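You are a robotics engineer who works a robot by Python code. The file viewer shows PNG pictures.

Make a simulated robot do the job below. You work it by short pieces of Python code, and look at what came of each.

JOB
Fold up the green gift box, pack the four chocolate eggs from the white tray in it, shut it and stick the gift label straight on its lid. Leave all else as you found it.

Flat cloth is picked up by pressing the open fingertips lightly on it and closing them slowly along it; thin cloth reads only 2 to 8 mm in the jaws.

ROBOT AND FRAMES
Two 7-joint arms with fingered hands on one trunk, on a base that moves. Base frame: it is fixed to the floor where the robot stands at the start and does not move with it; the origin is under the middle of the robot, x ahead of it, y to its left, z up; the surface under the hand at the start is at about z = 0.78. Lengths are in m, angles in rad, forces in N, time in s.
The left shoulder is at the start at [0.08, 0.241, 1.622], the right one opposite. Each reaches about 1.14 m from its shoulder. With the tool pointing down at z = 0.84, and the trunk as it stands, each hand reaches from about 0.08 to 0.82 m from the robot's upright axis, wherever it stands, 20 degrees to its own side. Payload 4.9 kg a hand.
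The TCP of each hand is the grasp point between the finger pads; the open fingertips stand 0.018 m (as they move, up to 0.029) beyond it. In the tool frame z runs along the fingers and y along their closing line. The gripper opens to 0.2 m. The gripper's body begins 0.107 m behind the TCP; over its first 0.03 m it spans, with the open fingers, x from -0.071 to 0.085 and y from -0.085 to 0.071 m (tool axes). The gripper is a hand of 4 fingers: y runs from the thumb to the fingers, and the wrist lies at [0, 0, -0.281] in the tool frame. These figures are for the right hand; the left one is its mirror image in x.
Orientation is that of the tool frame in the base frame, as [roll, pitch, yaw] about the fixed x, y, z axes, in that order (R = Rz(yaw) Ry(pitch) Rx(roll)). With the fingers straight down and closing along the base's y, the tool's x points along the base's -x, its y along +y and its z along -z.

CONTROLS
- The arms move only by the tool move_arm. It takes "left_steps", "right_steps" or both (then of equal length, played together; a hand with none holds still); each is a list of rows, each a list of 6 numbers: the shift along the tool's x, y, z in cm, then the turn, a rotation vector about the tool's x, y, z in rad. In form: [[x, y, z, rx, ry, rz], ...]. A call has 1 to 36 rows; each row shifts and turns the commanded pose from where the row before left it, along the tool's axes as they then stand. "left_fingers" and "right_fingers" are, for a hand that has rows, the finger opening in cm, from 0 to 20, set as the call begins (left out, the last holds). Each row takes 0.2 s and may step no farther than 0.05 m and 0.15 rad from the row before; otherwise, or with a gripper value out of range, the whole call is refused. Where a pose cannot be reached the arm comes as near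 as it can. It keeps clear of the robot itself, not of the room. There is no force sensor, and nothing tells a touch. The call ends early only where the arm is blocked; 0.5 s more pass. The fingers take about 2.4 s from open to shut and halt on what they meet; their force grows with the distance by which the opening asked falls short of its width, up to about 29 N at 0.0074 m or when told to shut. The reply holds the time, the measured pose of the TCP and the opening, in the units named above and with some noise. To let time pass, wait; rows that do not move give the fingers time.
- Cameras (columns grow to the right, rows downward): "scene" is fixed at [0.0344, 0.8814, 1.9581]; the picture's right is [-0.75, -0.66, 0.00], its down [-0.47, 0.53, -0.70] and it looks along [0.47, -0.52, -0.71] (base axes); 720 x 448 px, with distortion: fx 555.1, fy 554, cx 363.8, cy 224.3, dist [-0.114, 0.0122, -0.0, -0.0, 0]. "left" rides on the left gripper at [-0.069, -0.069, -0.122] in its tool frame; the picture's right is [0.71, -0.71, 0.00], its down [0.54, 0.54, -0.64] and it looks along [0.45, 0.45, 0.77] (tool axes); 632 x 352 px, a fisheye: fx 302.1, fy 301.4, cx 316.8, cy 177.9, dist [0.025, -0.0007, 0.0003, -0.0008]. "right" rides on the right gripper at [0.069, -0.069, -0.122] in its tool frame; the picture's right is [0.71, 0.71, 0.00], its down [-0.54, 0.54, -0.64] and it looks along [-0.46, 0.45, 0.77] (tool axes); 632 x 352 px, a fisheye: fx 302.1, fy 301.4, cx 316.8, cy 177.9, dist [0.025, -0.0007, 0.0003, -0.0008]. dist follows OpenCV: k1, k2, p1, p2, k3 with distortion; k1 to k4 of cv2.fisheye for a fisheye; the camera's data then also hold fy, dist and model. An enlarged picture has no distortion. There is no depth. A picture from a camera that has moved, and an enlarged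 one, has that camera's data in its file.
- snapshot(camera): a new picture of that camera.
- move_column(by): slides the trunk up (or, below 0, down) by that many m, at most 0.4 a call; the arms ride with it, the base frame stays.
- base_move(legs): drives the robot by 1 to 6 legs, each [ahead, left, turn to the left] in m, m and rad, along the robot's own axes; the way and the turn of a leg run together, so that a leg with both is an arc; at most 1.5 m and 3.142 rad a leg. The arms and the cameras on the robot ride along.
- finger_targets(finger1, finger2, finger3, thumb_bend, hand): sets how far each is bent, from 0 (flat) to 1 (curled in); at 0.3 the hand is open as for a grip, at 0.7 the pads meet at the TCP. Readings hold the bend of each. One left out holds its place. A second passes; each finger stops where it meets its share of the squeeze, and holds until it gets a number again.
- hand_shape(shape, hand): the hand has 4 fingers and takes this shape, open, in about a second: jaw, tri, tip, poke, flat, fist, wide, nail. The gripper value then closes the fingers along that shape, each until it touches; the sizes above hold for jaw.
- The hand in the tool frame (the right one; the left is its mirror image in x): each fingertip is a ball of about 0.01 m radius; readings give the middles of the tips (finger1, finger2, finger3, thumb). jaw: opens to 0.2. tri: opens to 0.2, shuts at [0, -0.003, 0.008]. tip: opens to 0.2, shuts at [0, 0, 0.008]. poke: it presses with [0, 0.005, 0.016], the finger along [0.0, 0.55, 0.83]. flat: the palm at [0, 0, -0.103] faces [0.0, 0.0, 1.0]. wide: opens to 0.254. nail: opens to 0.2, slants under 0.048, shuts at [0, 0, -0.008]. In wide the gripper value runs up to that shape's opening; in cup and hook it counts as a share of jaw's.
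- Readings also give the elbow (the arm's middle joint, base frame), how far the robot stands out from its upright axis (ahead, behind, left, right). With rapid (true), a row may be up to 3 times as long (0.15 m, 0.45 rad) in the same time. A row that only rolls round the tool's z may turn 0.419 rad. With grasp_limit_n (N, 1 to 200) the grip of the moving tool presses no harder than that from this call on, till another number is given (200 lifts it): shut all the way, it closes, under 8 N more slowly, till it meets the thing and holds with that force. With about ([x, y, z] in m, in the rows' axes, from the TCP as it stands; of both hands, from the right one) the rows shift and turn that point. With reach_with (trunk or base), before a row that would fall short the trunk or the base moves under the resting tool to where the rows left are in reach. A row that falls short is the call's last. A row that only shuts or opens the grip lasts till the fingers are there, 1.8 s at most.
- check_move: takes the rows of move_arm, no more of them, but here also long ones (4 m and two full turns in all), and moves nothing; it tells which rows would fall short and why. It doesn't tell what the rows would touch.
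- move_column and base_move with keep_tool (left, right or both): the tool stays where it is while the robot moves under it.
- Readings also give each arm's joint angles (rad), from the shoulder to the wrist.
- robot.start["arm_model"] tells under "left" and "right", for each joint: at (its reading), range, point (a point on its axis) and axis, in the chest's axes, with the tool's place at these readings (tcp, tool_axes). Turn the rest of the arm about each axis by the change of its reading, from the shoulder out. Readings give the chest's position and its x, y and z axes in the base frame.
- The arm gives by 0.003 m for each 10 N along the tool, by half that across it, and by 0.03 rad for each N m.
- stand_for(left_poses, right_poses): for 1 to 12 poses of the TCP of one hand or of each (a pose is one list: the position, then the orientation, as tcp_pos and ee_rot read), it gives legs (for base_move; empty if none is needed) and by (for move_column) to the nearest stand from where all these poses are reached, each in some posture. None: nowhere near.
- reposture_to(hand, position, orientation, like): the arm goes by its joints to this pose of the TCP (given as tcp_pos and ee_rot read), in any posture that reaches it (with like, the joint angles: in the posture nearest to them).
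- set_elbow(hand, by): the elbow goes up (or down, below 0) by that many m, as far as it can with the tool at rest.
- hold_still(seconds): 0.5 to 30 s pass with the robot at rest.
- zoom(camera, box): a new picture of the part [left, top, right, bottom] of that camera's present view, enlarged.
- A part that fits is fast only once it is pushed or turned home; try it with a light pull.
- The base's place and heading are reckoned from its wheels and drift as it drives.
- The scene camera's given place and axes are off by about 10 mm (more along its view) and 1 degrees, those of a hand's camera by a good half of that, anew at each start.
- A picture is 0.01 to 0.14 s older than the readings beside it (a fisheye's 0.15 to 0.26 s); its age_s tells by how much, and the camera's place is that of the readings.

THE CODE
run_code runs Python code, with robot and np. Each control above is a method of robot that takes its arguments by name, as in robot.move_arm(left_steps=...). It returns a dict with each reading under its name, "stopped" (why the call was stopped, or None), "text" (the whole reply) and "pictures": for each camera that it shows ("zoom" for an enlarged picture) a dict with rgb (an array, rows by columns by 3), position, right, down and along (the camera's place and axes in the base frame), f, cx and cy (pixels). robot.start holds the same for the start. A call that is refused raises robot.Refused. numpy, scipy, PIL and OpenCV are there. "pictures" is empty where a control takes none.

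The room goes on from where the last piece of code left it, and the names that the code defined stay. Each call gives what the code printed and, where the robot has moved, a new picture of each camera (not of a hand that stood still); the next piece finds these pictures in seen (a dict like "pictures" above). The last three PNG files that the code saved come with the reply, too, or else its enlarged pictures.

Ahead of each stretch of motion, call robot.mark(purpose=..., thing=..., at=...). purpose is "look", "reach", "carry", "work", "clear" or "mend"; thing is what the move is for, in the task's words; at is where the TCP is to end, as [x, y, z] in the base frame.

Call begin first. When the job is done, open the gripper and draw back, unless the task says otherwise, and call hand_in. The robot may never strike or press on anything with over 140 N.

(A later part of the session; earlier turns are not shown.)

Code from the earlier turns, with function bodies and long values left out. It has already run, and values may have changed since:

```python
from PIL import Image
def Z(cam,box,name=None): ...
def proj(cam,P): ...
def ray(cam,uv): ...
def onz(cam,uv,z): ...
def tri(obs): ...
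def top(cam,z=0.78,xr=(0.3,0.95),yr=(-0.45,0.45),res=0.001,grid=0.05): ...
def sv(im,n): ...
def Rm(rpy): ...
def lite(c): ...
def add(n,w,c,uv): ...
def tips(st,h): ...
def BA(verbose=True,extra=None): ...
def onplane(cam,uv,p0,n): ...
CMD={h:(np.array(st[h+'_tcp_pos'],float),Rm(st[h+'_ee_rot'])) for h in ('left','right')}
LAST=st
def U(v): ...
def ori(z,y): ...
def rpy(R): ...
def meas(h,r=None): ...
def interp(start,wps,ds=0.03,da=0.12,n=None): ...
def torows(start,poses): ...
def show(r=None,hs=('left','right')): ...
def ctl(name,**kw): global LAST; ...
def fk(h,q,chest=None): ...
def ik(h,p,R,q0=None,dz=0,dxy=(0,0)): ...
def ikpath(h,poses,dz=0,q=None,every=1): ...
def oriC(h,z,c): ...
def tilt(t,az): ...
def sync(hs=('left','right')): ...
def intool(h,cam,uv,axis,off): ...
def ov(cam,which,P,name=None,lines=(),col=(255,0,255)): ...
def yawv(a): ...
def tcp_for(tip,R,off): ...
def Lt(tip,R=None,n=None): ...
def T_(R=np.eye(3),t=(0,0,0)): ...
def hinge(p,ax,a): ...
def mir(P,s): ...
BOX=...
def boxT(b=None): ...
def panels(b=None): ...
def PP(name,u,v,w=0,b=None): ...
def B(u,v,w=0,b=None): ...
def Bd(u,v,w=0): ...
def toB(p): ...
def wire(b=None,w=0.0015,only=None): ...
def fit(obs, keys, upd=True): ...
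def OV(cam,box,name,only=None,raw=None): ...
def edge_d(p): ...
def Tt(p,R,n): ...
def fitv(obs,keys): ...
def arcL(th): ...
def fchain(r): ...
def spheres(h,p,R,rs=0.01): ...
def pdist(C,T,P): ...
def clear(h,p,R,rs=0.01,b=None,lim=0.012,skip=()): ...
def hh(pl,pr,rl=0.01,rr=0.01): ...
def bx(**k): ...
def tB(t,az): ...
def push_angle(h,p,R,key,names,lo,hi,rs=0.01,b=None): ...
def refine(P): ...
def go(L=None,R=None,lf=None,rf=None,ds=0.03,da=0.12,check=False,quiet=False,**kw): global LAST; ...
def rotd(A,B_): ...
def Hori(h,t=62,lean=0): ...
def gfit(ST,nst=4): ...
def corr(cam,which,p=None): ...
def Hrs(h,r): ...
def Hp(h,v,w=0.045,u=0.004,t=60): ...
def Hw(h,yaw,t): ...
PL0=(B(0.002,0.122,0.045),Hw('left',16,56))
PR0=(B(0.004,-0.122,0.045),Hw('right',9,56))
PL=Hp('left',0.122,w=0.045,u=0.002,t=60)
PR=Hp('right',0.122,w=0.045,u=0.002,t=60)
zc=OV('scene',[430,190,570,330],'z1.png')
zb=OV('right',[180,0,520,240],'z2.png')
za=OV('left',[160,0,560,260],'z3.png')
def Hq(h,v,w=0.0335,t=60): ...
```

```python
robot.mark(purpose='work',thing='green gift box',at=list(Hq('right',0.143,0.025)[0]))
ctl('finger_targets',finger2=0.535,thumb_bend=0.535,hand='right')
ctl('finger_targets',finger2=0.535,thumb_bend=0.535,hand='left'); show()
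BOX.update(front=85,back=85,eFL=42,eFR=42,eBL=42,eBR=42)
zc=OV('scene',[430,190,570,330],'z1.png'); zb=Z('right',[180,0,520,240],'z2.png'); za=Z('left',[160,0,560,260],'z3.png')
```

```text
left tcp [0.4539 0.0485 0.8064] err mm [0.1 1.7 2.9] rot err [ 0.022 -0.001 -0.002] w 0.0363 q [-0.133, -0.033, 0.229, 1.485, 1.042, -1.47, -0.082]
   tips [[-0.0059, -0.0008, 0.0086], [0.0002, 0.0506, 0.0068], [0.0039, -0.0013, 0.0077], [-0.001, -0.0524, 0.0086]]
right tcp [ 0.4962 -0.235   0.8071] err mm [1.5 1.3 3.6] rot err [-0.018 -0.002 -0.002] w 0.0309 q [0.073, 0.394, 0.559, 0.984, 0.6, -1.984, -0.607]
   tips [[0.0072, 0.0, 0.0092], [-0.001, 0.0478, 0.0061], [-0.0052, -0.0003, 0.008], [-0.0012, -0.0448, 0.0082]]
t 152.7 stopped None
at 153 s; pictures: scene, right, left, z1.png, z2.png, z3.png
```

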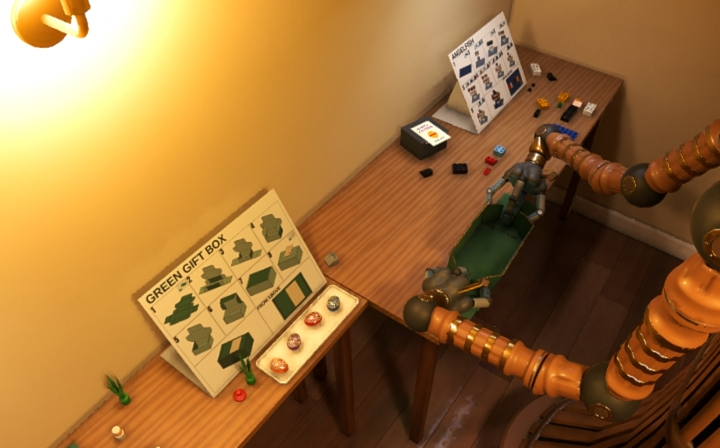

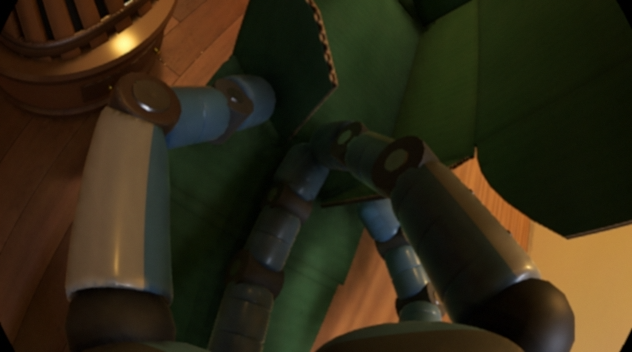

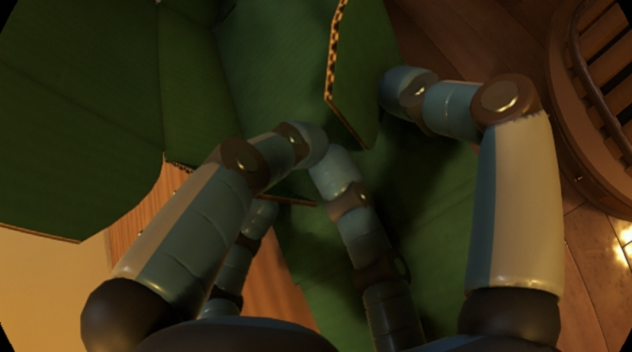

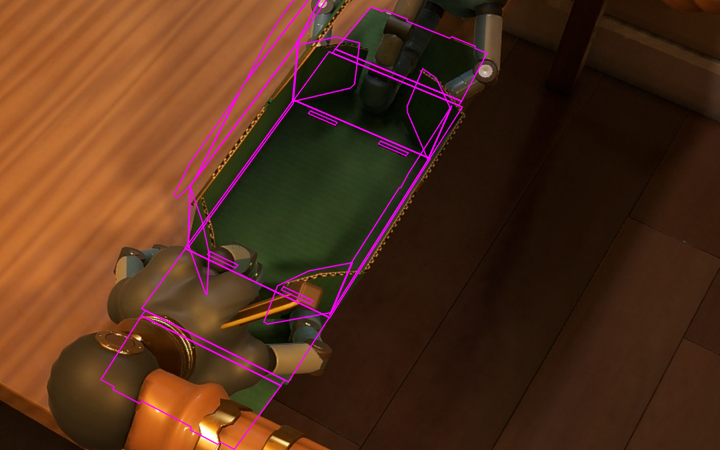

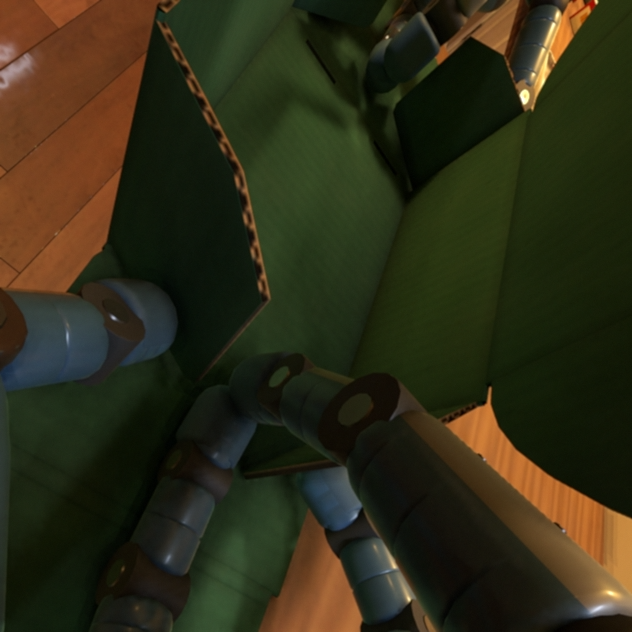

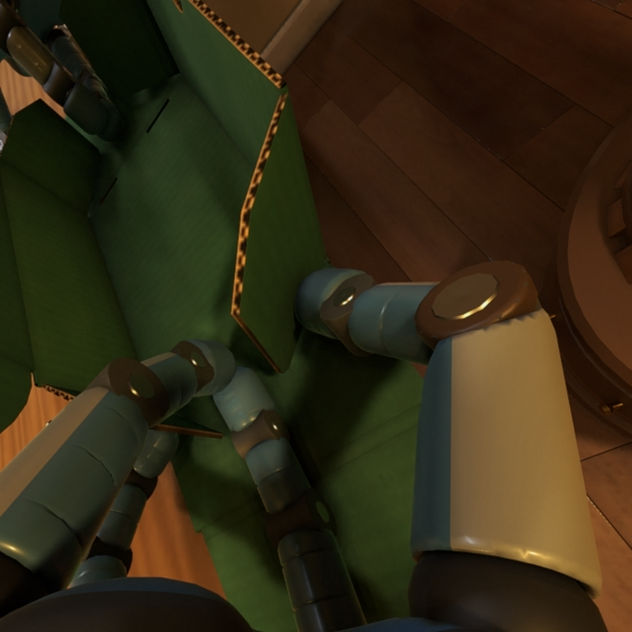

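```python
def Hq(h,v,w=0.0335,t=60,u=0.0): return Hp(h,v,w=w,u=u,t=t)
robot.mark(purpose='work',thing='green gift box',at=list(Hq('right',0.112,0.028)[0]))
go(L=[Hq('left',0.14,0.0275,u=-0.002)+(1,),Hq('left',0.112,0.028,u=-0.002)+(5,)],R=[Hq('right',0.14,0.0275,u=-0.002)+(1,),Hq('right',0.112,0.028,u=-0.002)+(5,)])
BOX.update(front=75,back=75,eFL=100,eFR=100,eBL=100,eBR=100)
zc=OV('scene',[430,190,570,330],'z1.png'); zb=Z('right',[180,0,520,240],'z2.png'); za=Z('left',[160,0,560,260],'z3.png')
```

```text
left tcp [0.4558 0.0211 0.8068] err mm [0.6 5.4 0.3] rot err [ 0.018 -0.004 -0.026] w 0.0402 q [-0.157, -0.028, 0.197, 1.482, 1.045, -1.44, -0.07]
   tips [[-0.0076, 0.0013, 0.0095], [0.0016, 0.0465, 0.0068], [0.0047, 0.0008, 0.0077], [-0.0002, -0.0538, 0.0083]]
right tcp [ 0.4907 -0.2087  0.8083] err mm [ 3.4 -2.7  1.8] rot err [-0.009 -0.003  0.031] w 0.0469 q [0.019, 0.365, 0.552, 1.025, 0.637, -1.99, -0.586]
   tips [[0.0075, 0.002, 0.0097], [-0.0075, 0.0453, 0.0064], [-0.0057, 0.0012, 0.0084], [-0.0005, -0.0589, 0.0073]]
t 154.6 stopped None
at 155 s; pictures: scene, right, left, z1.png, z2.png, z3.png
```

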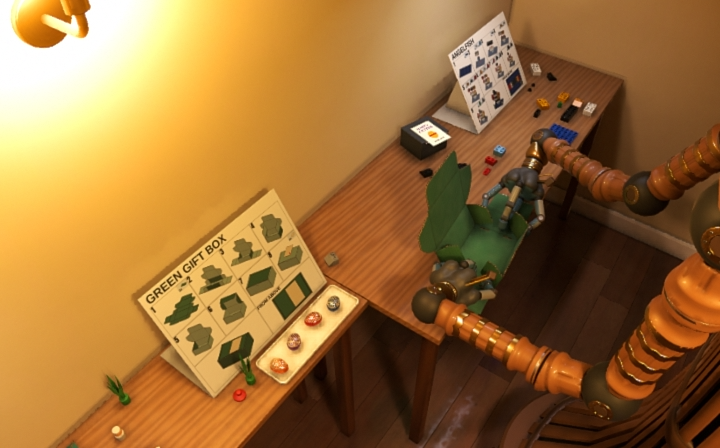

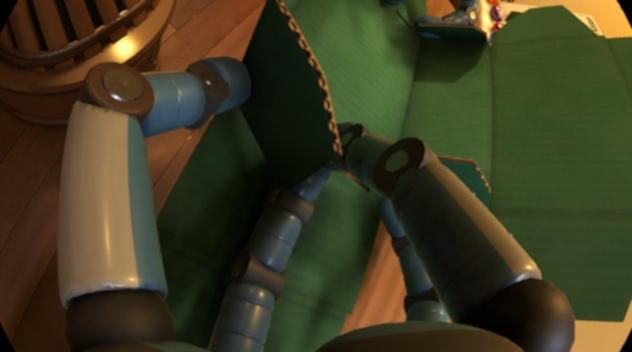

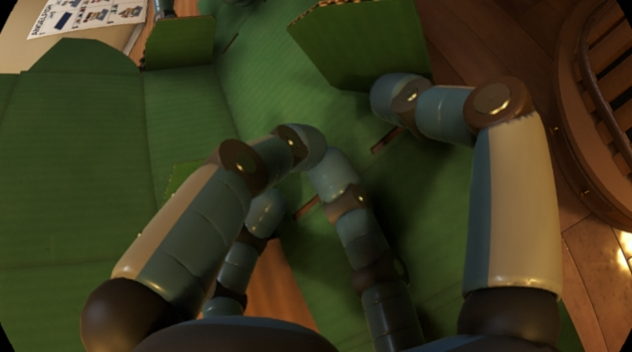

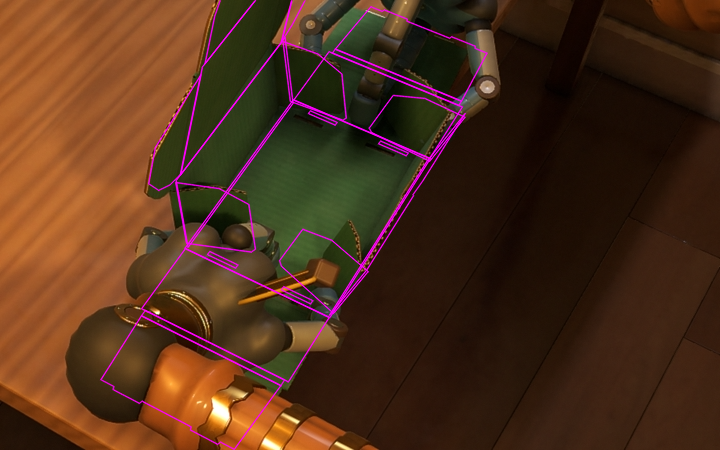

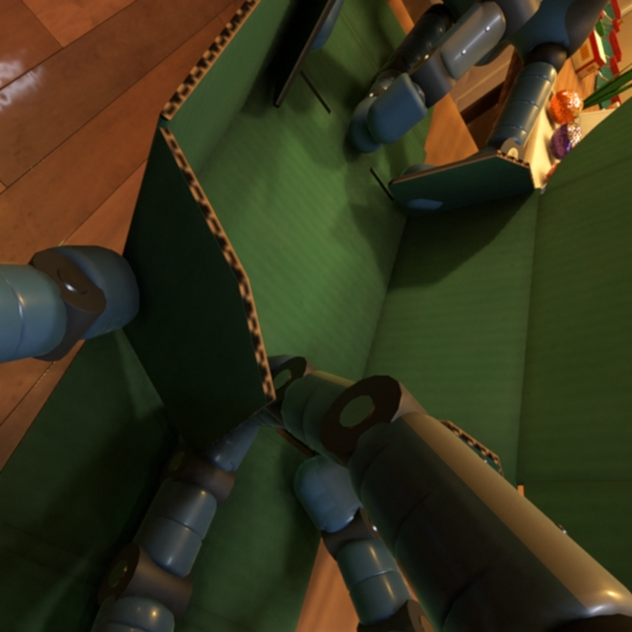

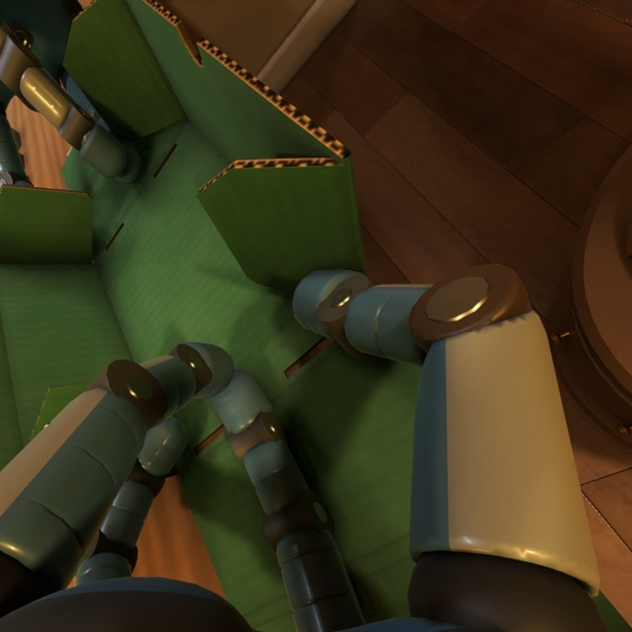

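```python
BOX.update(front=78,back=68,eFL=140,eFR=55,eBL=95,eBR=100)
o=[('scene',zc,(316,121),'base',(.035,-.1019)),('left',za,(165,161),'base',(-.035,-.1019)),('left',za,(114,237),'base',(.035,-.1019)),('left',za,(309,357),'base',(-.035,.1019)),('left',za,(199,191),'eFL',(-.126,.167,0)),('left',za,(236,163),'eFL',(-.140,.143,0)),('left',za,(347,155),'front',(-.1435,.1052,0)),('left',za,(91,194),'eBR',(.126,-.167,0)),
('right',zb,(315,92),'base',(-.035,.1019)),('right',zb,(381,184),'base',(.035,.1019)),('right',zb,(271,399),'eFR',(-.126,-.167,0)),('right',zb,(167,116),'front',(-.1435,-.1052,0)),('right',zb,(541,190),'lid',(.1465,.0975)),('right',zb,(497,152),'eBL',(.140,.143,0)),('scene',zc,(146,193),'wL',(.2,.167,0))]
fit(o,['x','y','yaw','front','back','eFL','eFR','eBL','eBR'])
ov(zb,'right',[],'z2.png',wire()); ov(za,'left',[],'z3.png',wire())
for h in ('left','right'): print(h,np.round([toB(p) for p in tips(LAST,h)],3))
for n,s,t in (('eFL',-1,1),('eFR',-1,-1),('eBL',1,1),('eBR',1,-1)): print(n,np.round(toB(PP(n,s*.075,t*.167)),3),np.round(toB(PP(n,s*.126,t*.167)),3))
```

```text
{'x': 0.4733, 'y': -0.0859, 'yaw': 9.7863, 'front': 75.6326, 'back': 83.3396, 'eFL': 153.7257, 'eFR': 60.832, 'eBL': 128.8744, 'eBR': 122.8543} res mm [ -2.2   1.    1.9  -4.4   1.4  -5.6  -4.3   3.8   4.1   1.1   1.6   3.7  -0.6   9.4 -29.6   0.1   1.8   3.8   1.8   5.2  -1.1  -1.7  -7.1  -0.2  -2.6 -12.9
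   8.2  -0.9  15.1   6.6]
left [[ 0.002  0.096  0.03 ]
 [ 0.047  0.101  0.024]
 [ 0.002  0.104  0.02 ]
 [-0.053  0.104  0.024]]
right [[-0.002 -0.112  0.031]
 [ 0.042 -0.122  0.02 ]
 [-0.003 -0.12   0.021]
 [-0.063 -0.118  0.026]]
eFL [-0.043  0.05   0.015] [-0.056  0.05   0.064]
eFR [-0.017 -0.135  0.022] [-0.03  -0.135  0.071]
eBL [0.021 0.066 0.014] [0.027 0.066 0.065]
eBR [ 0.017 -0.072  0.014] [ 0.023 -0.072  0.065]
at 155 s; pictures: z2.png, z3.png
```

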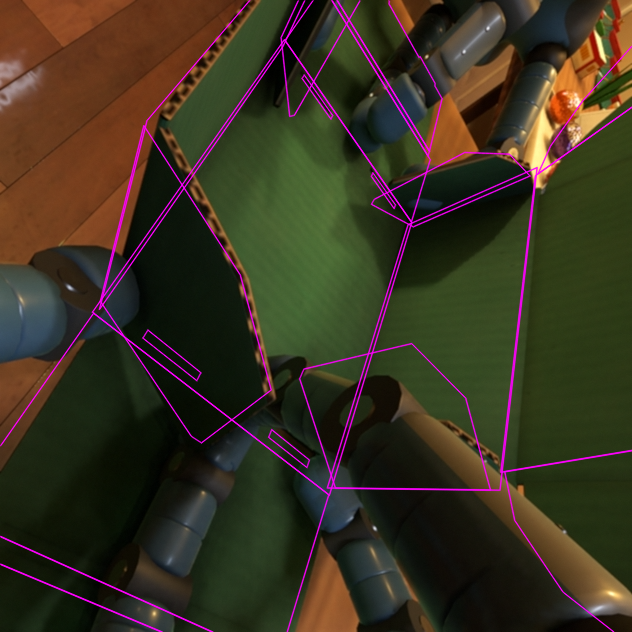

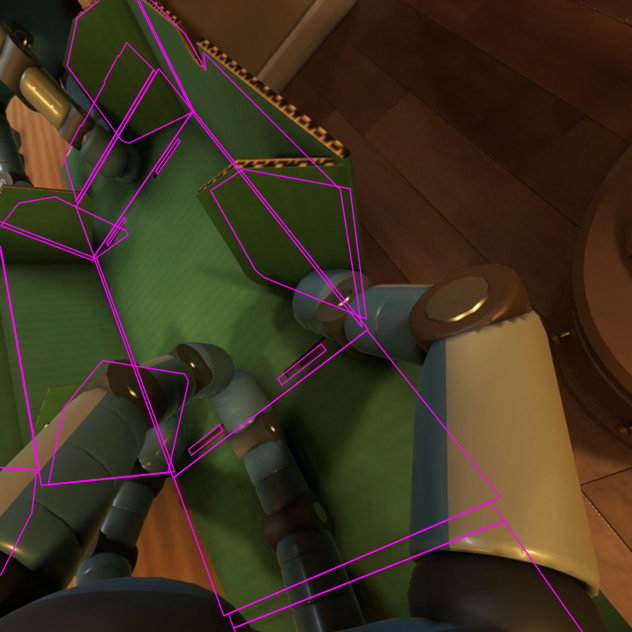

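```python
BOX.update(x=0.473,y=-0.087,yaw=9.5,front=73,back=66,eFL=75,eBL=70,eFR=45,eBR=55)
RLh=CMD['left'][1]; RRh=Hw('right',7,60)
robot.mark(purpose='mend',thing='green gift box',at=list(B(0.03,-0.15,0.031)))
go(L=[(B(0.0,0.124,0.0275),RLh,4)],R=[(B(0.0,-0.152,0.032),RRh,4)],quiet=True)
ctl('finger_targets',finger2=0.42,thumb_bend=0.46,hand='right')
go(R=[(B(0.032,-0.152,0.032),RRh,3)]); show(hs=('left',))
zc=OV('scene',[430,190,570,330],'z1.png'); zb=Z('right',[180,0,520,240],'z2.png'); za=Z('left',[160,0,560,260],'z3.png')
```

```text
right tcp [ 0.5316 -0.2313  0.8116] err mm [2.  0.3 1.1] rot err [-0.001  0.006 -0.   ] w 0.0558 q [0.108, 0.48, 0.541, 0.848, 0.578, -1.934, -0.613]
   tips [[0.0066, 0.0008, 0.0082], [-0.0003, 0.0792, 0.0071], [-0.0059, -0.0008, 0.0083], [0.0004, -0.0699, 0.0087]]
t 159.1 stopped None
left tcp [0.4515 0.0354 0.8081] err mm [-1.   0.1  2.1] rot err [ 0.012 -0.002 -0.003] w 0.0374 q [-0.143, -0.045, 0.211, 1.496, 1.054, -1.442, -0.07]
   tips [[-0.0076, 0.0013, 0.0095], [0.0022, 0.0451, 0.006], [0.0047, 0.0008, 0.0077], [-0.0007, -0.0506, 0.0079]]
t 159.1 stopped None
at 159 s; pictures: scene, right, left, z1.png, z2.png, z3.png
```

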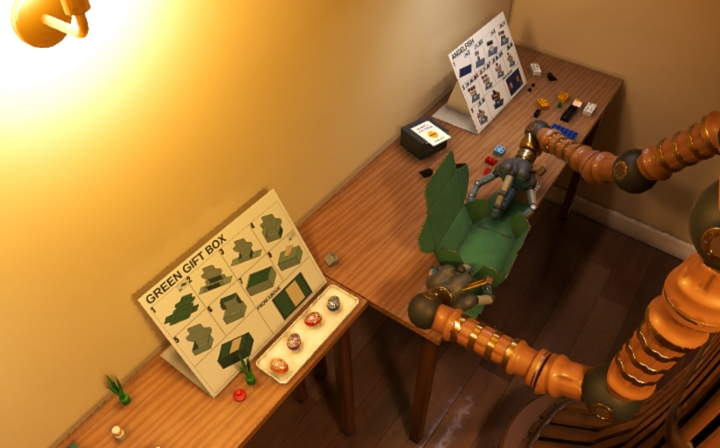

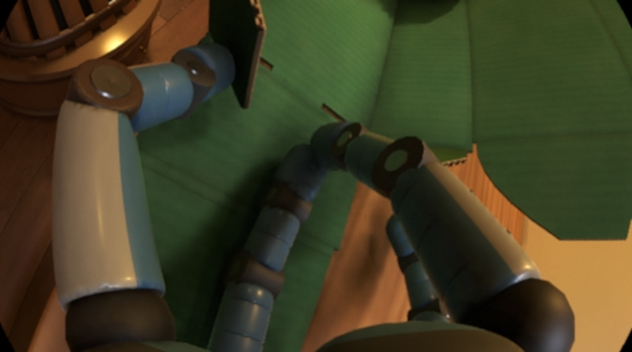

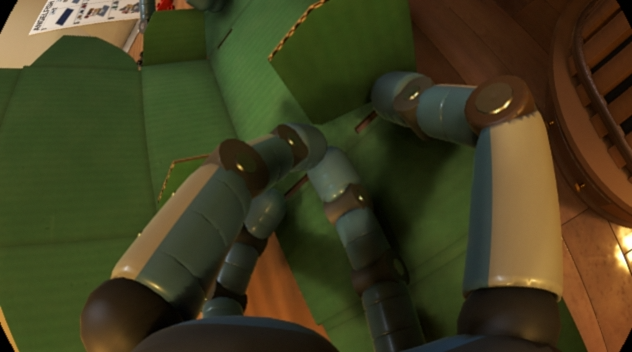

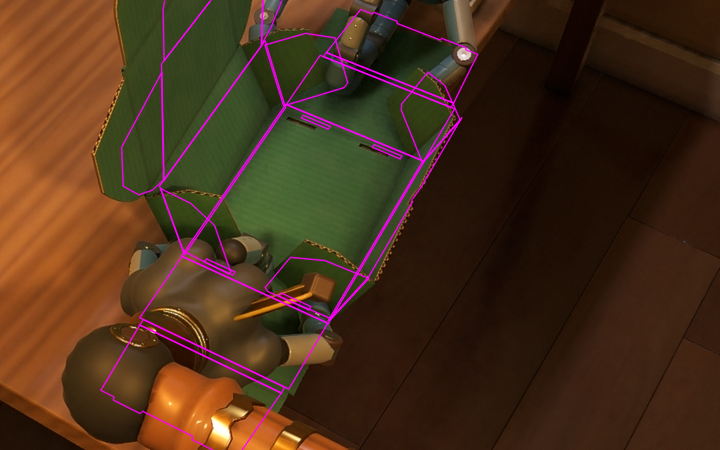

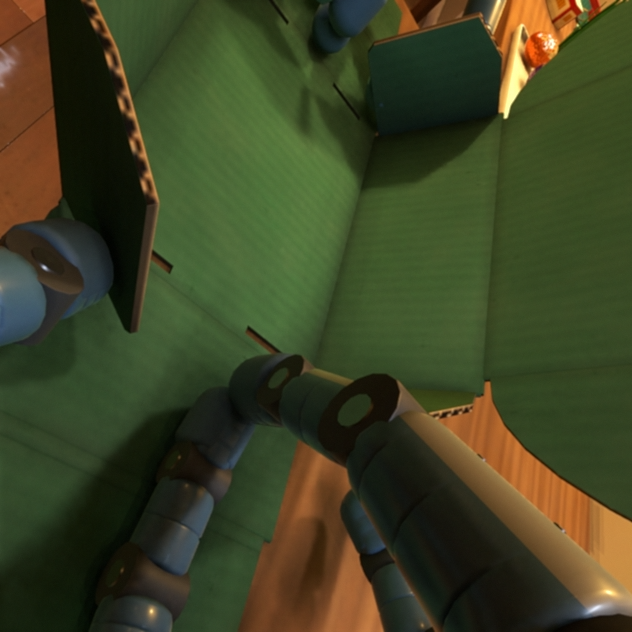

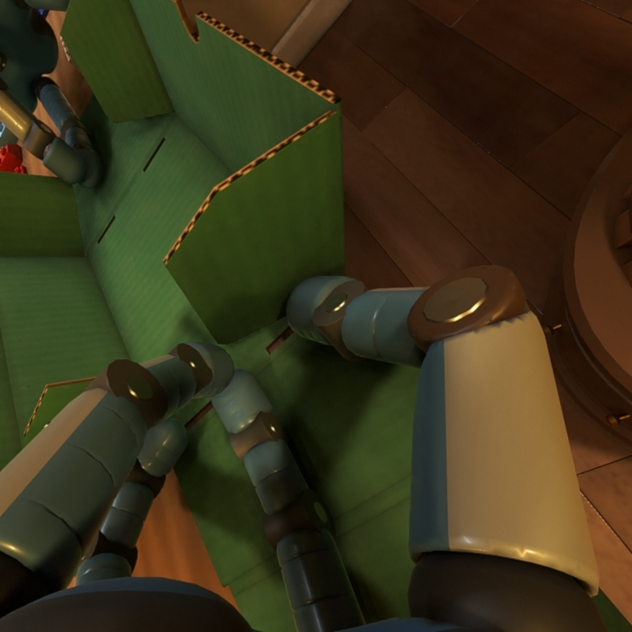

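```python
z=OV('scene',[260,130,500,330],'a.png',raw='a0.png')
r=robot.snapshot(camera='right')['pictures']['right']; sv(r['rgb'],'b.png')
l=robot.snapshot(camera='left')['pictures']['left']; sv(l['rgb'],'c.png')
Image.fromarray(z['rgb']).save('a.png')
show()
```

```text
left tcp [0.4515 0.0354 0.8081] err mm [-1.   0.1  2.1] rot err [ 0.012 -0.002 -0.003] w 0.0374 q [-0.143, -0.045, 0.211, 1.496, 1.054, -1.442, -0.07]
   tips [[-0.0076, 0.0013, 0.0095], [0.0022, 0.0451, 0.006], [0.0047, 0.0008, 0.0077], [-0.0007, -0.0506, 0.0079]]
right tcp [ 0.5316 -0.2313  0.8116] err mm [2.  0.3 1.1] rot err [-0.001  0.006 -0.   ] w 0.0558 q [0.108, 0.48, 0.541, 0.848, 0.578, -1.934, -0.613]
   tips [[0.0066, 0.0008, 0.0082], [-0.0003, 0.0792, 0.0071], [-0.0059, -0.0008, 0.0083], [0.0004, -0.0699, 0.0087]]
t 159.1 stopped None
at 159 s; pictures: b.png, c.png, a.png
```

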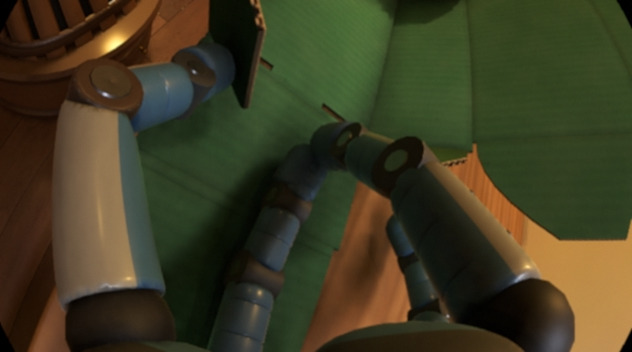

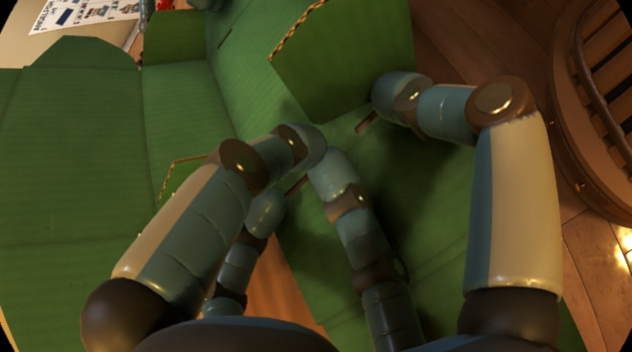

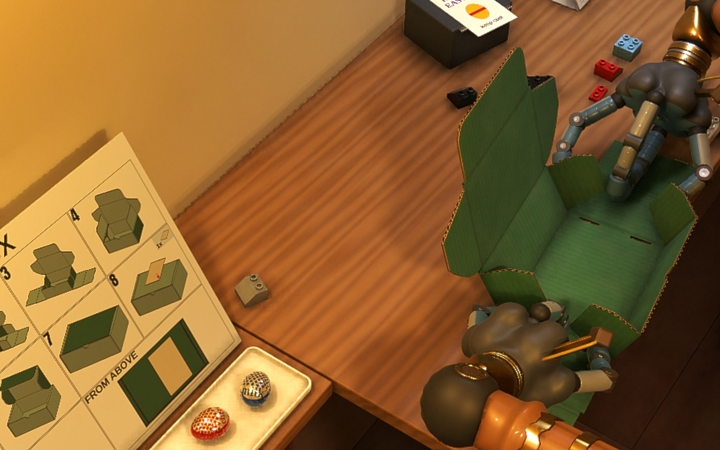

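```python
z=OV('scene',[400,165,510,265],'a.png',raw='a0.png')
Image.fromarray(z['rgb']).save('b.png')
z2=OV('right',[150,0,500,220],'c.png')
```

```text
at 159 s; pictures: a0.png, b.png, c.png
```

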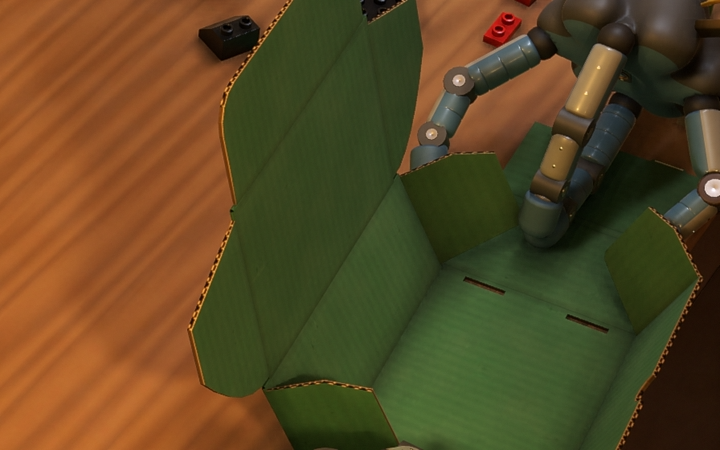

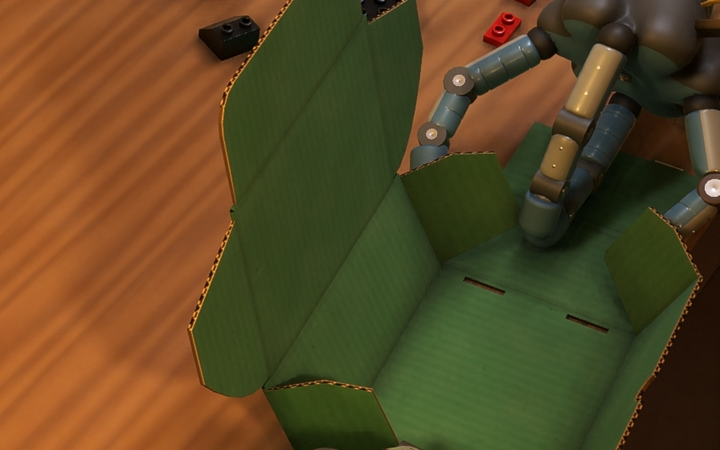

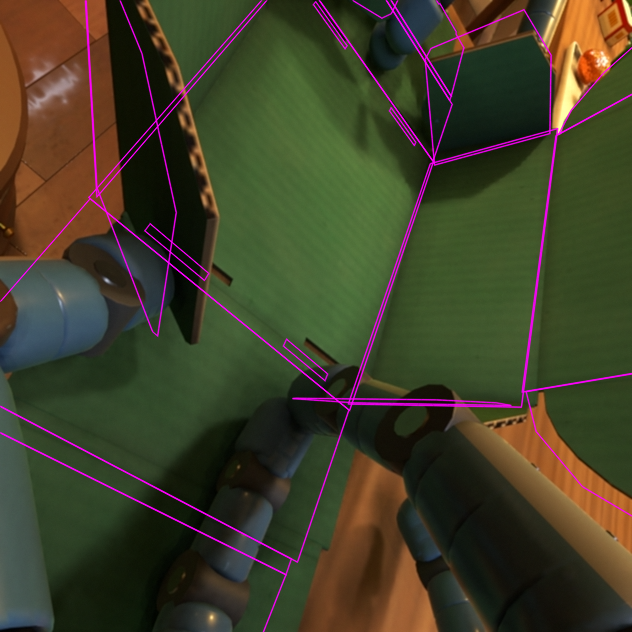

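```python
obs=[('scene',z,(484.5,285.5),'base',(0.035,-0.102,0.003)),('scene',z,(586.5,323.5),'base',(-0.035,-0.102,0.003)),
('scene',z,(398,175),'back',(0.143,-0.1052)),('scene',z,(265,388),'back',(0.143,0.1052)),('scene',z,(700,280),'front',(-0.1425,-0.1052)),
('scene',z,(496,153),'eBR',(0.126,-0.167)),('scene',z,(650,208),'eFR',(-0.126,-0.167)),('scene',z,(374,389),'eBL',(0.126,0.167)),
('right',z2,(322,353),'base',(0.035,-0.102,0.003)),('right',z2,(192,343),'eFR',(-0.073,-0.165)),('right',z2,(214,215),'eFR',(-0.126,-0.167))]
fit(obs,['x','y','yaw','front','back','eBR','eFR','eBL'])
ov(z,'scene',[],'a.png',wire()); ov(z2,'right',[],'c.png',wire())
pR,RR=meas('right'); print(toB(pR),toB(meas('left')[0]))
print(np.round([toB(t) for t in tips(LAST,'right')],4))
for k in ('eBR','eFR'):
    s=1 if k=='eBR' else -1
    print(k,[np.round(toB(PP(k,s*u,-v)),4) for u,v in ((.071,.1052),(.073,.165),(.126,.167),(.141,.1052))])
print(clear('right',pR,RR,[0.01,0.079,0.01,0.07]))
```

```text
{'x': 0.4761, 'y': -0.0796, 'yaw': 12.5381, 'front': 68.8544, 'back': 60.026, 'eBR': 47.2498, 'eFR': 44.7474, 'eBL': 106.7212} res mm [ 0.6 -0.7  1.2 -0.5  1.6  0.8  0.5  0.9  0.5 -0.7 -1.   0.8  0.3  1.9 -1.2 -0.2  2.8  2.1  0.1 -1.6 -0.1  1.3]
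[ 0.02126687 -0.16010876  0.0331    ] [0.00097445 0.11761974 0.0296    ]
[[ 0.0231 -0.1498  0.0347]
 [ 0.1007 -0.1618  0.0288]
 [ 0.0208 -0.1558  0.0238]
 [-0.0476 -0.1457  0.0295]]
eBR [array([ 0.0695, -0.1052,  0.0041]), array([ 0.0325, -0.1458,  0.0278]), array([ 0.0577, -0.1472,  0.0744]), array([ 0.1045, -0.1052,  0.0647])]
eFR [array([-0.0691, -0.1052,  0.0043]), array([-0.0305, -0.1477,  0.0213]), array([-0.0483, -0.1491,  0.0713]), array([-0.0943, -0.1052,  0.0696])]
{'eBR': (-1, 'f1.2'), 'eFR': (-4, 'f4.2'), 'sR': (4, 'f3.1'), 'aR': (2, 'f3.1'), 'bR': (-3, 'f3.0'), 'table': (0, 'f3.0')}
at 159 s; pictures: a.png, c.png
```

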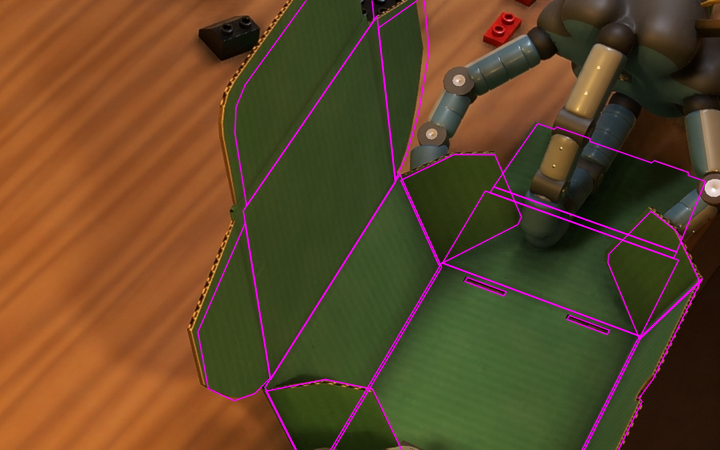

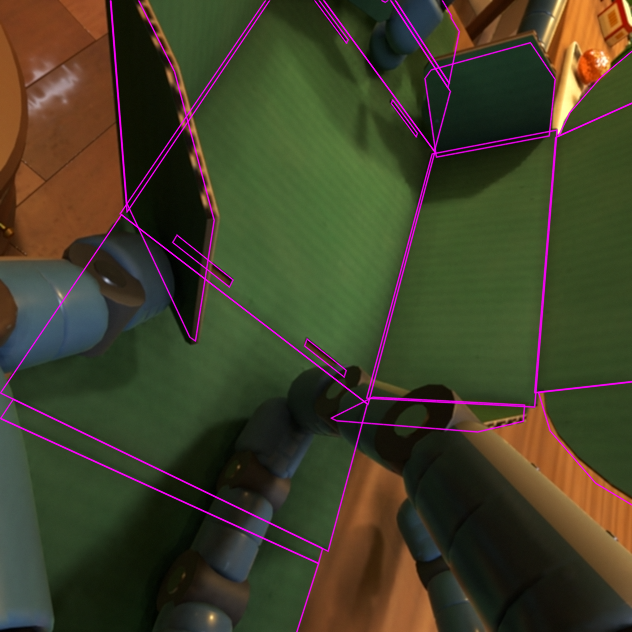

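```python
BOX['lid']=13
EARS=('eFL','eFR','eBL','eBR')
def Hb(h,t,dy=0): return Hw(h,BOX['yaw']+dy,t)
print('R')
for v in (-0.15,-0.13,-0.11,-0.09,-0.08,-0.07):
    p=B(0.048,v,0.031); R=Hb('right',60,-3); rs=[0.01,0.079,0.01,0.096]
    print(v,[push_angle('right',p,R,k,[k],20,178,rs) for k in ('eFR','eBR')],clear('right',p,R,rs,skip=EARS),np.round(ik('right',p,R)[0],2))
print('L')
for v,w,t,r in ((0.1176,0.029,60,0.048),(0.095,0.029,57,0.048),(0.08,0.027,52,0.048),(0.07,0.025,48,0.045),(0.06,0.022,45,0.04),(0.06,0.02,40,0.04),(0.05,0.02,40,0.035)):
    p=B(0.002,v,w); R=Hb('left',t); rs=[0.01,r,0.01,r]
    print(v,t,r,[push_angle('left',p,R,k,[k],20,178,rs) for k in ('eFL','eBL')],clear('left',p,R,rs,skip=EARS),np.round(ik('left',p,R)[0],2))
for r in (0.01,0.03,0.05,0.07,0.09,0.11): print(r,np.round(fchain(r),3).tolist())
```

```text
R
-0.15 [(np.float64(57.0), 'eFR', 'f4.2'), (np.float64(61.0), 'eBR', 'f1.2')] {'sR': (-1, 'f3.1'), 'aR': (-1, 'f3.1'), 'bR': (-5, 'f3.0'), 'table': (-2, 'f3.0')} [ 0.14  0.59  0.5   0.65  0.53 -1.87 -0.67]
-0.13 [(np.float64(89.0), 'eFR', 'f4.2'), (np.float64(90.0), 'eBR', 'f1.2')] {'sR': (-3, 'f3.1'), 'aR': (-5, 'f3.0'), 'bR': (-5, 'f3.0'), 'table': (-2, 'f3.0')} [ 0.09  0.55  0.52  0.72  0.56 -1.87 -0.63]
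-0.11 [(np.float64(129.0), 'eFR', 'f4.2'), (np.float64(124.0), 'eBR', 'f1.2')] {'base': (4, 'f3.2'), 'sR': (-5, 'f3.0'), 'aR': (0, 'f3.0'), 'bR': (2, 'f3.0'), 'table': (-2, 'f3.0')} [ 0.04  0.51  0.53  0.79  0.59 -1.87 -0.6 ]
-0.09 [(np.float64(152.0), 'eFR', 'f4.2'), (np.float64(149.0), 'eBR', 'f3.2')] {'base': (2, 'f3.1'), 'sR': (-5, 'f3.0'), 'aR': (8, 'f3.0'), 'bR': (11, 'f3.0'), 'table': (-2, 'f3.0')} [-0.01  0.48  0.54  0.84  0.62 -1.87 -0.56]
-0.08 [(np.float64(158.0), 'eFR', 'f4.2'), (np.float64(157.0), 'eBR', 'f3.2')] {'base': (1, 'f3.1'), 'back': (12, 'f3.1'), 'wR': (7, 'f2.0'), 'sR': (-5, 'f3.0'), 'table': (-2, 'f3.0')} [-0.04  0.46  0.54  0.86  0.64 -1.86 -0.55]
-0.07 [(np.float64(162.0), 'eFR', 'f4.2'), (np.float64(162.0), 'eBR', 'f3.2')] {'base': (-1, 'f3.1'), 'back': (11, 'f3.1'), 'wR': (2, 'f2.0'), 'sR': (-5, 'f3.0'), 'table': (-2, 'f3.0')} [-0.06  0.45  0.54  0.89  0.66 -1.86 -0.53]
L
0.1176 60 0.048 [(np.float64(104.0), 'eFL', 'f4.2'), (np.float64(105.0), 'eBL', 'f2.2')] {'base': (3, 'f3.2'), 'sL': (-7, 'f3.0'), 'aL': (-6, 'f3.0'), 'bL': (-2, 'f3.0'), 'table': (-4, 'f3.0')} [-0.14 -0.08  0.2   1.52  1.08 -1.37 -0.03]
0.095 57 0.048 [(np.float64(142.0), 'eFL', 'f4.2'), (np.float64(145.0), 'eBL', 'f2.2')] {'base': (2, 'f3.2'), 'front': (11, 'f4.1'), 'back': (12, 'f2.1'), 'sL': (-3, 'f3.0'), 'aL': (8, 'f3.0'), 'bL': (11, 'f3.0'), 'table': (0, 'f3.0')} [-0.17 -0.07  0.17  1.54  1.01 -1.33  0.04]
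0.08 52 0.048 [(np.float64(155.0), 'eFL', 'f4.2'), (np.float64(158.0), 'eBL', 'f2.2')] {'base': (0, 'f3.2'), 'front': (8, 'f4.1'), 'back': (11, 'f2.1'), 'sL': (0, 'f3.1'), 'table': (3, 'f3.2')} [-0.21 -0.06  0.14  1.58  0.9  -1.31  0.14]
0.07 48 0.045 [(np.float64(158.0), 'eFL', 'f4.2'), (np.float64(161.0), 'eBL', 'f2.2')] {'base': (-2, 'f3.2'), 'front': (8, 'f4.0'), 'sL': (1, 'f3.1'), 'table': (1, 'f3.2')} [-0.23 -0.05  0.11  1.6   0.82 -1.31  0.21]
0.06 45 0.04 [(np.float64(158.0), 'eFL', 'f4.2'), (np.float64(161.0), 'eBL', 'f2.2')] {'base': (-5, 'f3.2'), 'front': (10, 'f4.0'), 'sL': (2, 'f3.1'), 'table': (-2, 'f3.2')} [-0.25 -0.03  0.09  1.6   0.75 -1.3   0.27]
0.06 40 0.04 [(np.float64(159.0), 'eFL', 'f4.2'), (np.float64(161.0), 'eBL', 'f2.2')] {'base': (-7, 'f3.2'), 'front': (11, 'f4.0'), 'sL': (4, 'f3.1'), 'table': (-4, 'f3.2')} [-0.27 -0.02  0.08  1.62  0.65 -1.33  0.34]
0.05 40 0.035 [(np.float64(158.0), 'eFL', 'f4.1'), (np.float64(160.0), 'eBL', 'f2.1')] {'base': (-7, 'f3.2'), 'sL': (5, 'f3.1'), 'table': (-4, 'f3.2')} [-0.28 -0.01  0.07  1.61  0.65 -1.32  0.36]
0.01 [[0.055, -0.108], [0.05, -0.047], [0.022, -0.011], [0.01, 0.009]]
0.03 [[0.055, -0.108], [0.06, -0.047], [0.04, -0.011], [0.03, 0.009]]
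0.05 [[0.055, -0.108], [0.069, -0.048], [0.057, -0.012], [0.05, 0.008]]
0.07 [[0.055, -0.108], [0.078, -0.049], [0.074, -0.012], [0.07, 0.008]]
0.09 [[0.055, -0.108], [0.085, -0.05], [0.089, -0.012], [0.09, 0.008]]
0.11 [[0.055, -0.108], [0.092, -0.052], [0.105, -0.012], [0.11, 0.008]]
at 159 s; pictures: none, as the robot has not moved
```

```python
robot.mark(purpose='work',thing='right ears of the green gift box',at=B(0.048,-0.088,0.034).tolist())
ctl('finger_targets',hand='right',thumb_bend=0.33)
RRh=CMD['right'][1]
go(R=[(B(0.030,-0.170,0.034),RRh,1),(B(0.048,-0.168,0.034),RRh,1),(B(0.048,-0.150,0.034),RRh,1)])
print(np.round([toB(t) for t in tips(LAST,'right')],4))
z=OV('scene',[400,165,510,265],'a.png',raw='a0.png')
```

```text
right tcp [ 0.557  -0.215   0.8117] err mm [ 1.5  0.6 -0.8] rot err [-0.003  0.006  0.002] w 0.0939 q [0.108, 0.539, 0.529, 0.752, 0.562, -1.881, -0.613]
   tips [[0.0073, 0.0003, 0.0084], [-0.0003, 0.0792, 0.0071], [-0.0059, -0.0008, 0.0083], [0.0003, -0.108, 0.0072]]
t 161.6 stopped None
[[ 0.0509 -0.1389  0.0353]
 [ 0.129  -0.1512  0.0289]
 [ 0.0491 -0.1454  0.0239]
 [-0.0573 -0.1331  0.0305]]
at 162 s; pictures: scene, right, a.png, a0.png
```

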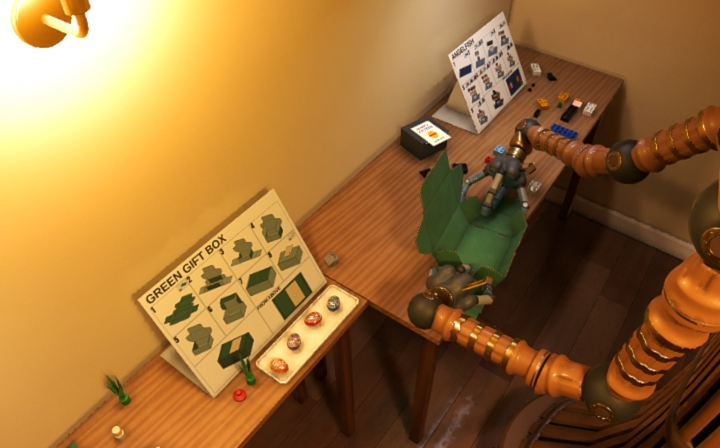

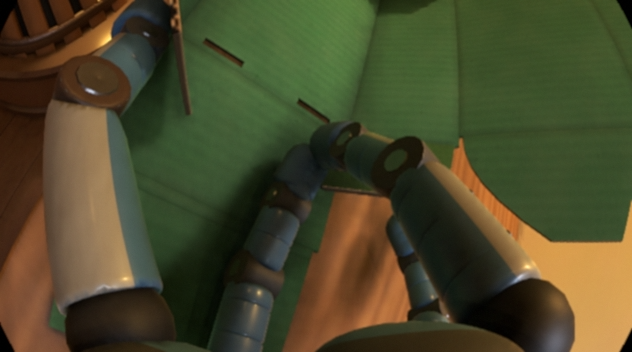

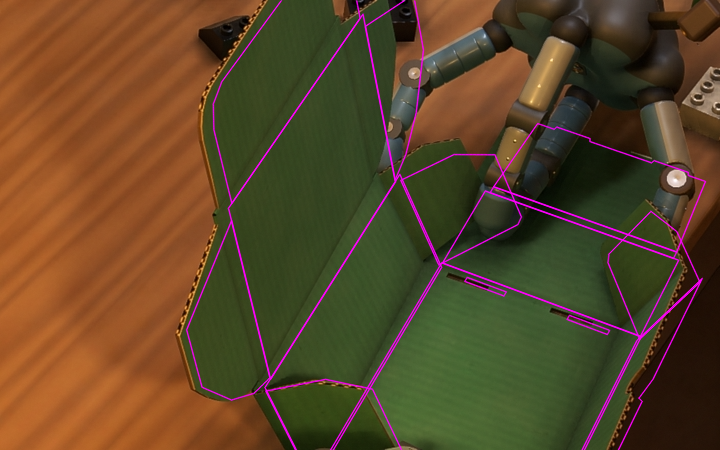

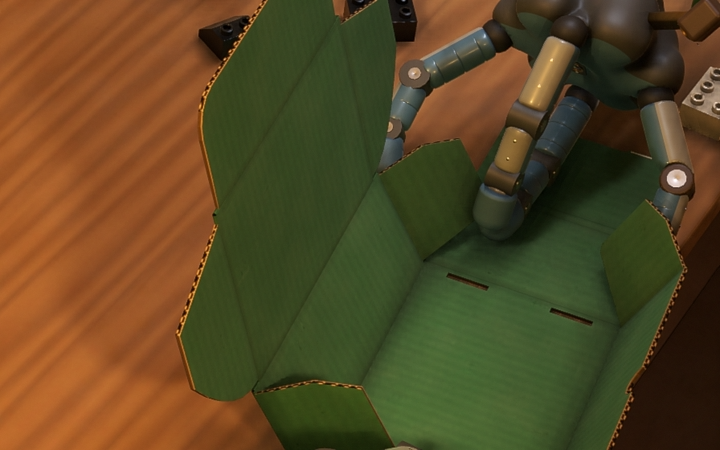

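```python
z2=Z('right',[150,0,500,220])
obs=[('scene',z,(467.5,281.5),'base',(0.035,-0.102,0.003)),('scene',z,(571,316.5),'base',(-0.035,-0.102,0.003)),
('scene',z,(378,174),'back',(0.143,-0.1052)),('scene',z,(255,391),'back',(0.143,0.1052)),('scene',z,(686,268),'front',(-0.1425,-0.1052)),
('scene',z,(461,139),'eBR',(0.126,-0.167)),('scene',z,(646,200),'eFR',(-0.126,-0.167)),('scene',z,(363,387),'eBL',(0.126,0.167))]
fit(obs,['x','y','yaw','front','back','eBR','eFR','eBL'])
ov(z,'scene',[],'a.png',wire()); ov(z2,'right',[],'c.png',wire()); sv(z2['rgb'],'d.png')
pR,RR=meas('right'); print(toB(pR),toB(meas('left')[0]))
print(np.round([toB(t) for t in tips(LAST,'right')],4))
for k in ('eBR','eFR'):
    s=1 if k=='eBR' else -1
    print(k,[np.round(toB(PP(k,s*u,-v)),4) for u,v in ((.071,.1052),(.073,.165),(.126,.167),(.141,.1052))])
print(clear('right',pR,RR,[0.01,0.079,0.01,0.108]))
```

```text
{'x': 0.4835, 'y': -0.0785, 'yaw': 14.9244, 'front': 68.0723, 'back': 58.6637, 'eBR': 32.9511, 'eFR': 34.9056, 'eBL': 106.044} res mm [ 0.2 -1.6  0.5 -1.5  0.4  0.   0.5  0.6 -0.4  0.5 -0.5  1.1 -0.1  1.1 -0.7 -0.1]
[ 0.03582058 -0.15084121  0.0332    ] [-0.00152825  0.11866937  0.0296    ]
[[ 0.0376 -0.1401  0.0353]
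 [ 0.1151 -0.1557  0.0289]
 [ 0.0355 -0.1465  0.0239]
 [-0.0703 -0.1298  0.0305]]
eBR [array([ 0.0696, -0.1052,  0.0041]), array([ 0.0428, -0.1554,  0.0227]), array([ 0.0695, -0.1571,  0.0685]), array([ 0.106 , -0.1052,  0.0639])]
eFR [array([-0.0691, -0.1052,  0.0043]), array([-0.0381, -0.1542,  0.0189]), array([-0.0569, -0.1559,  0.0685]), array([-0.0953, -0.1052,  0.0692])]
{'eBR': (-4, 'f3.2'), 'eFR': (-6, 'f4.2'), 'sR': (2, 'f3.1'), 'aR': (1, 'f3.1'), 'bR': (-2, 'f3.0'), 'table': (1, 'f3.0')}
at 162 s; pictures: a.png, c.png, d.png
```

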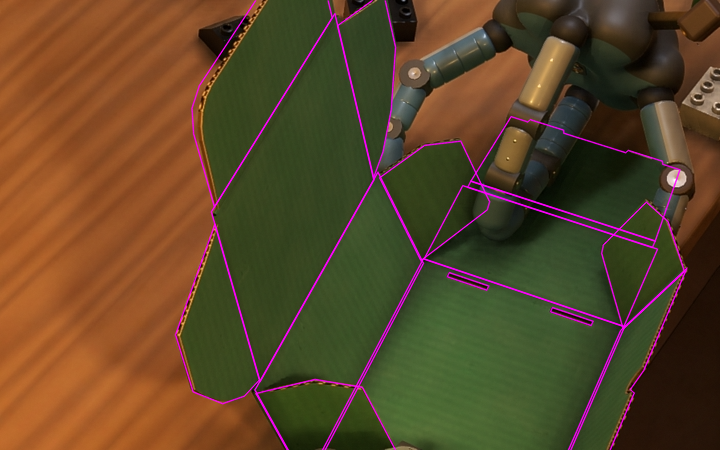

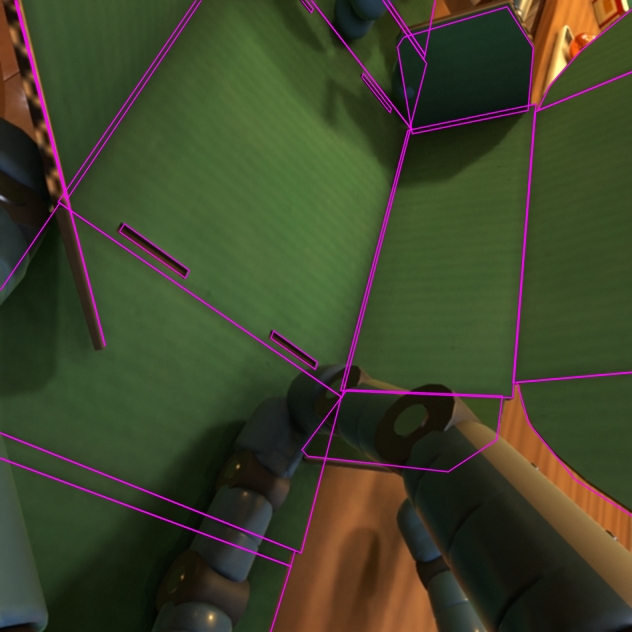

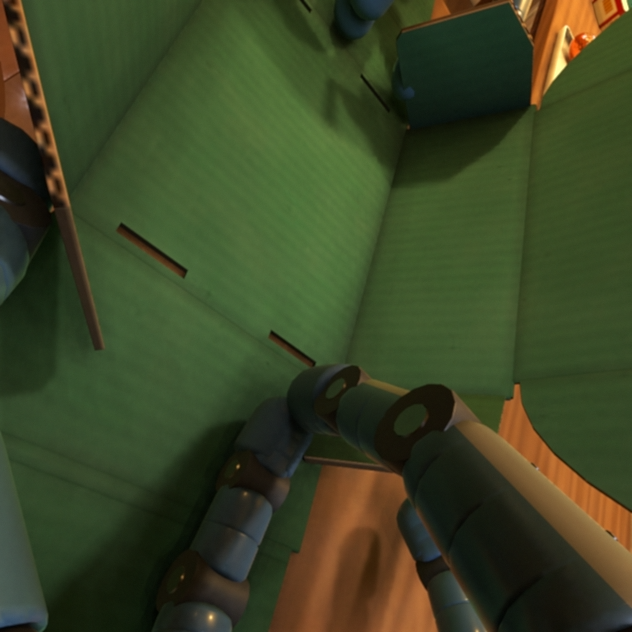

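```python
robot.mark(purpose='mend',thing='back right ear of the green gift box',at=B(0.064,-0.15,0.035).tolist())
R1=Hw('right',11,60)
go(R=[(B(0.033,-0.184,0.036),Hw('right',9,60),2),(B(0.064,-0.184,0.036),R1,2),(B(0.064,-0.152,0.035),R1,2)])
print(np.round([toB(t) for t in tips(LAST,'right')],4))
z=OV('scene',[400,165,510,265],'a.png',raw='a0.png')
```

```text
right tcp [ 0.5822 -0.2441  0.8129] err mm [ -2.3 -35.2  -0.6] rot err [ 0.     0.002 -0.019] w 0.0924 q [0.326, 0.841, 0.435, 0.145, 0.429, -1.679, -0.799]
   tips [[0.0069, 0.0007, 0.0078], [-0.0003, 0.0792, 0.0071], [-0.0059, -0.0008, 0.0083], [-0.0001, -0.1067, 0.0082]]
t 163.2 stopped None
[[ 0.0543 -0.1753  0.0365]
 [ 0.1321 -0.1864  0.0305]
 [ 0.0522 -0.1811  0.0251]
 [-0.053  -0.1691  0.0304]]
at 163 s; pictures: scene, right, a.png, a0.png
```

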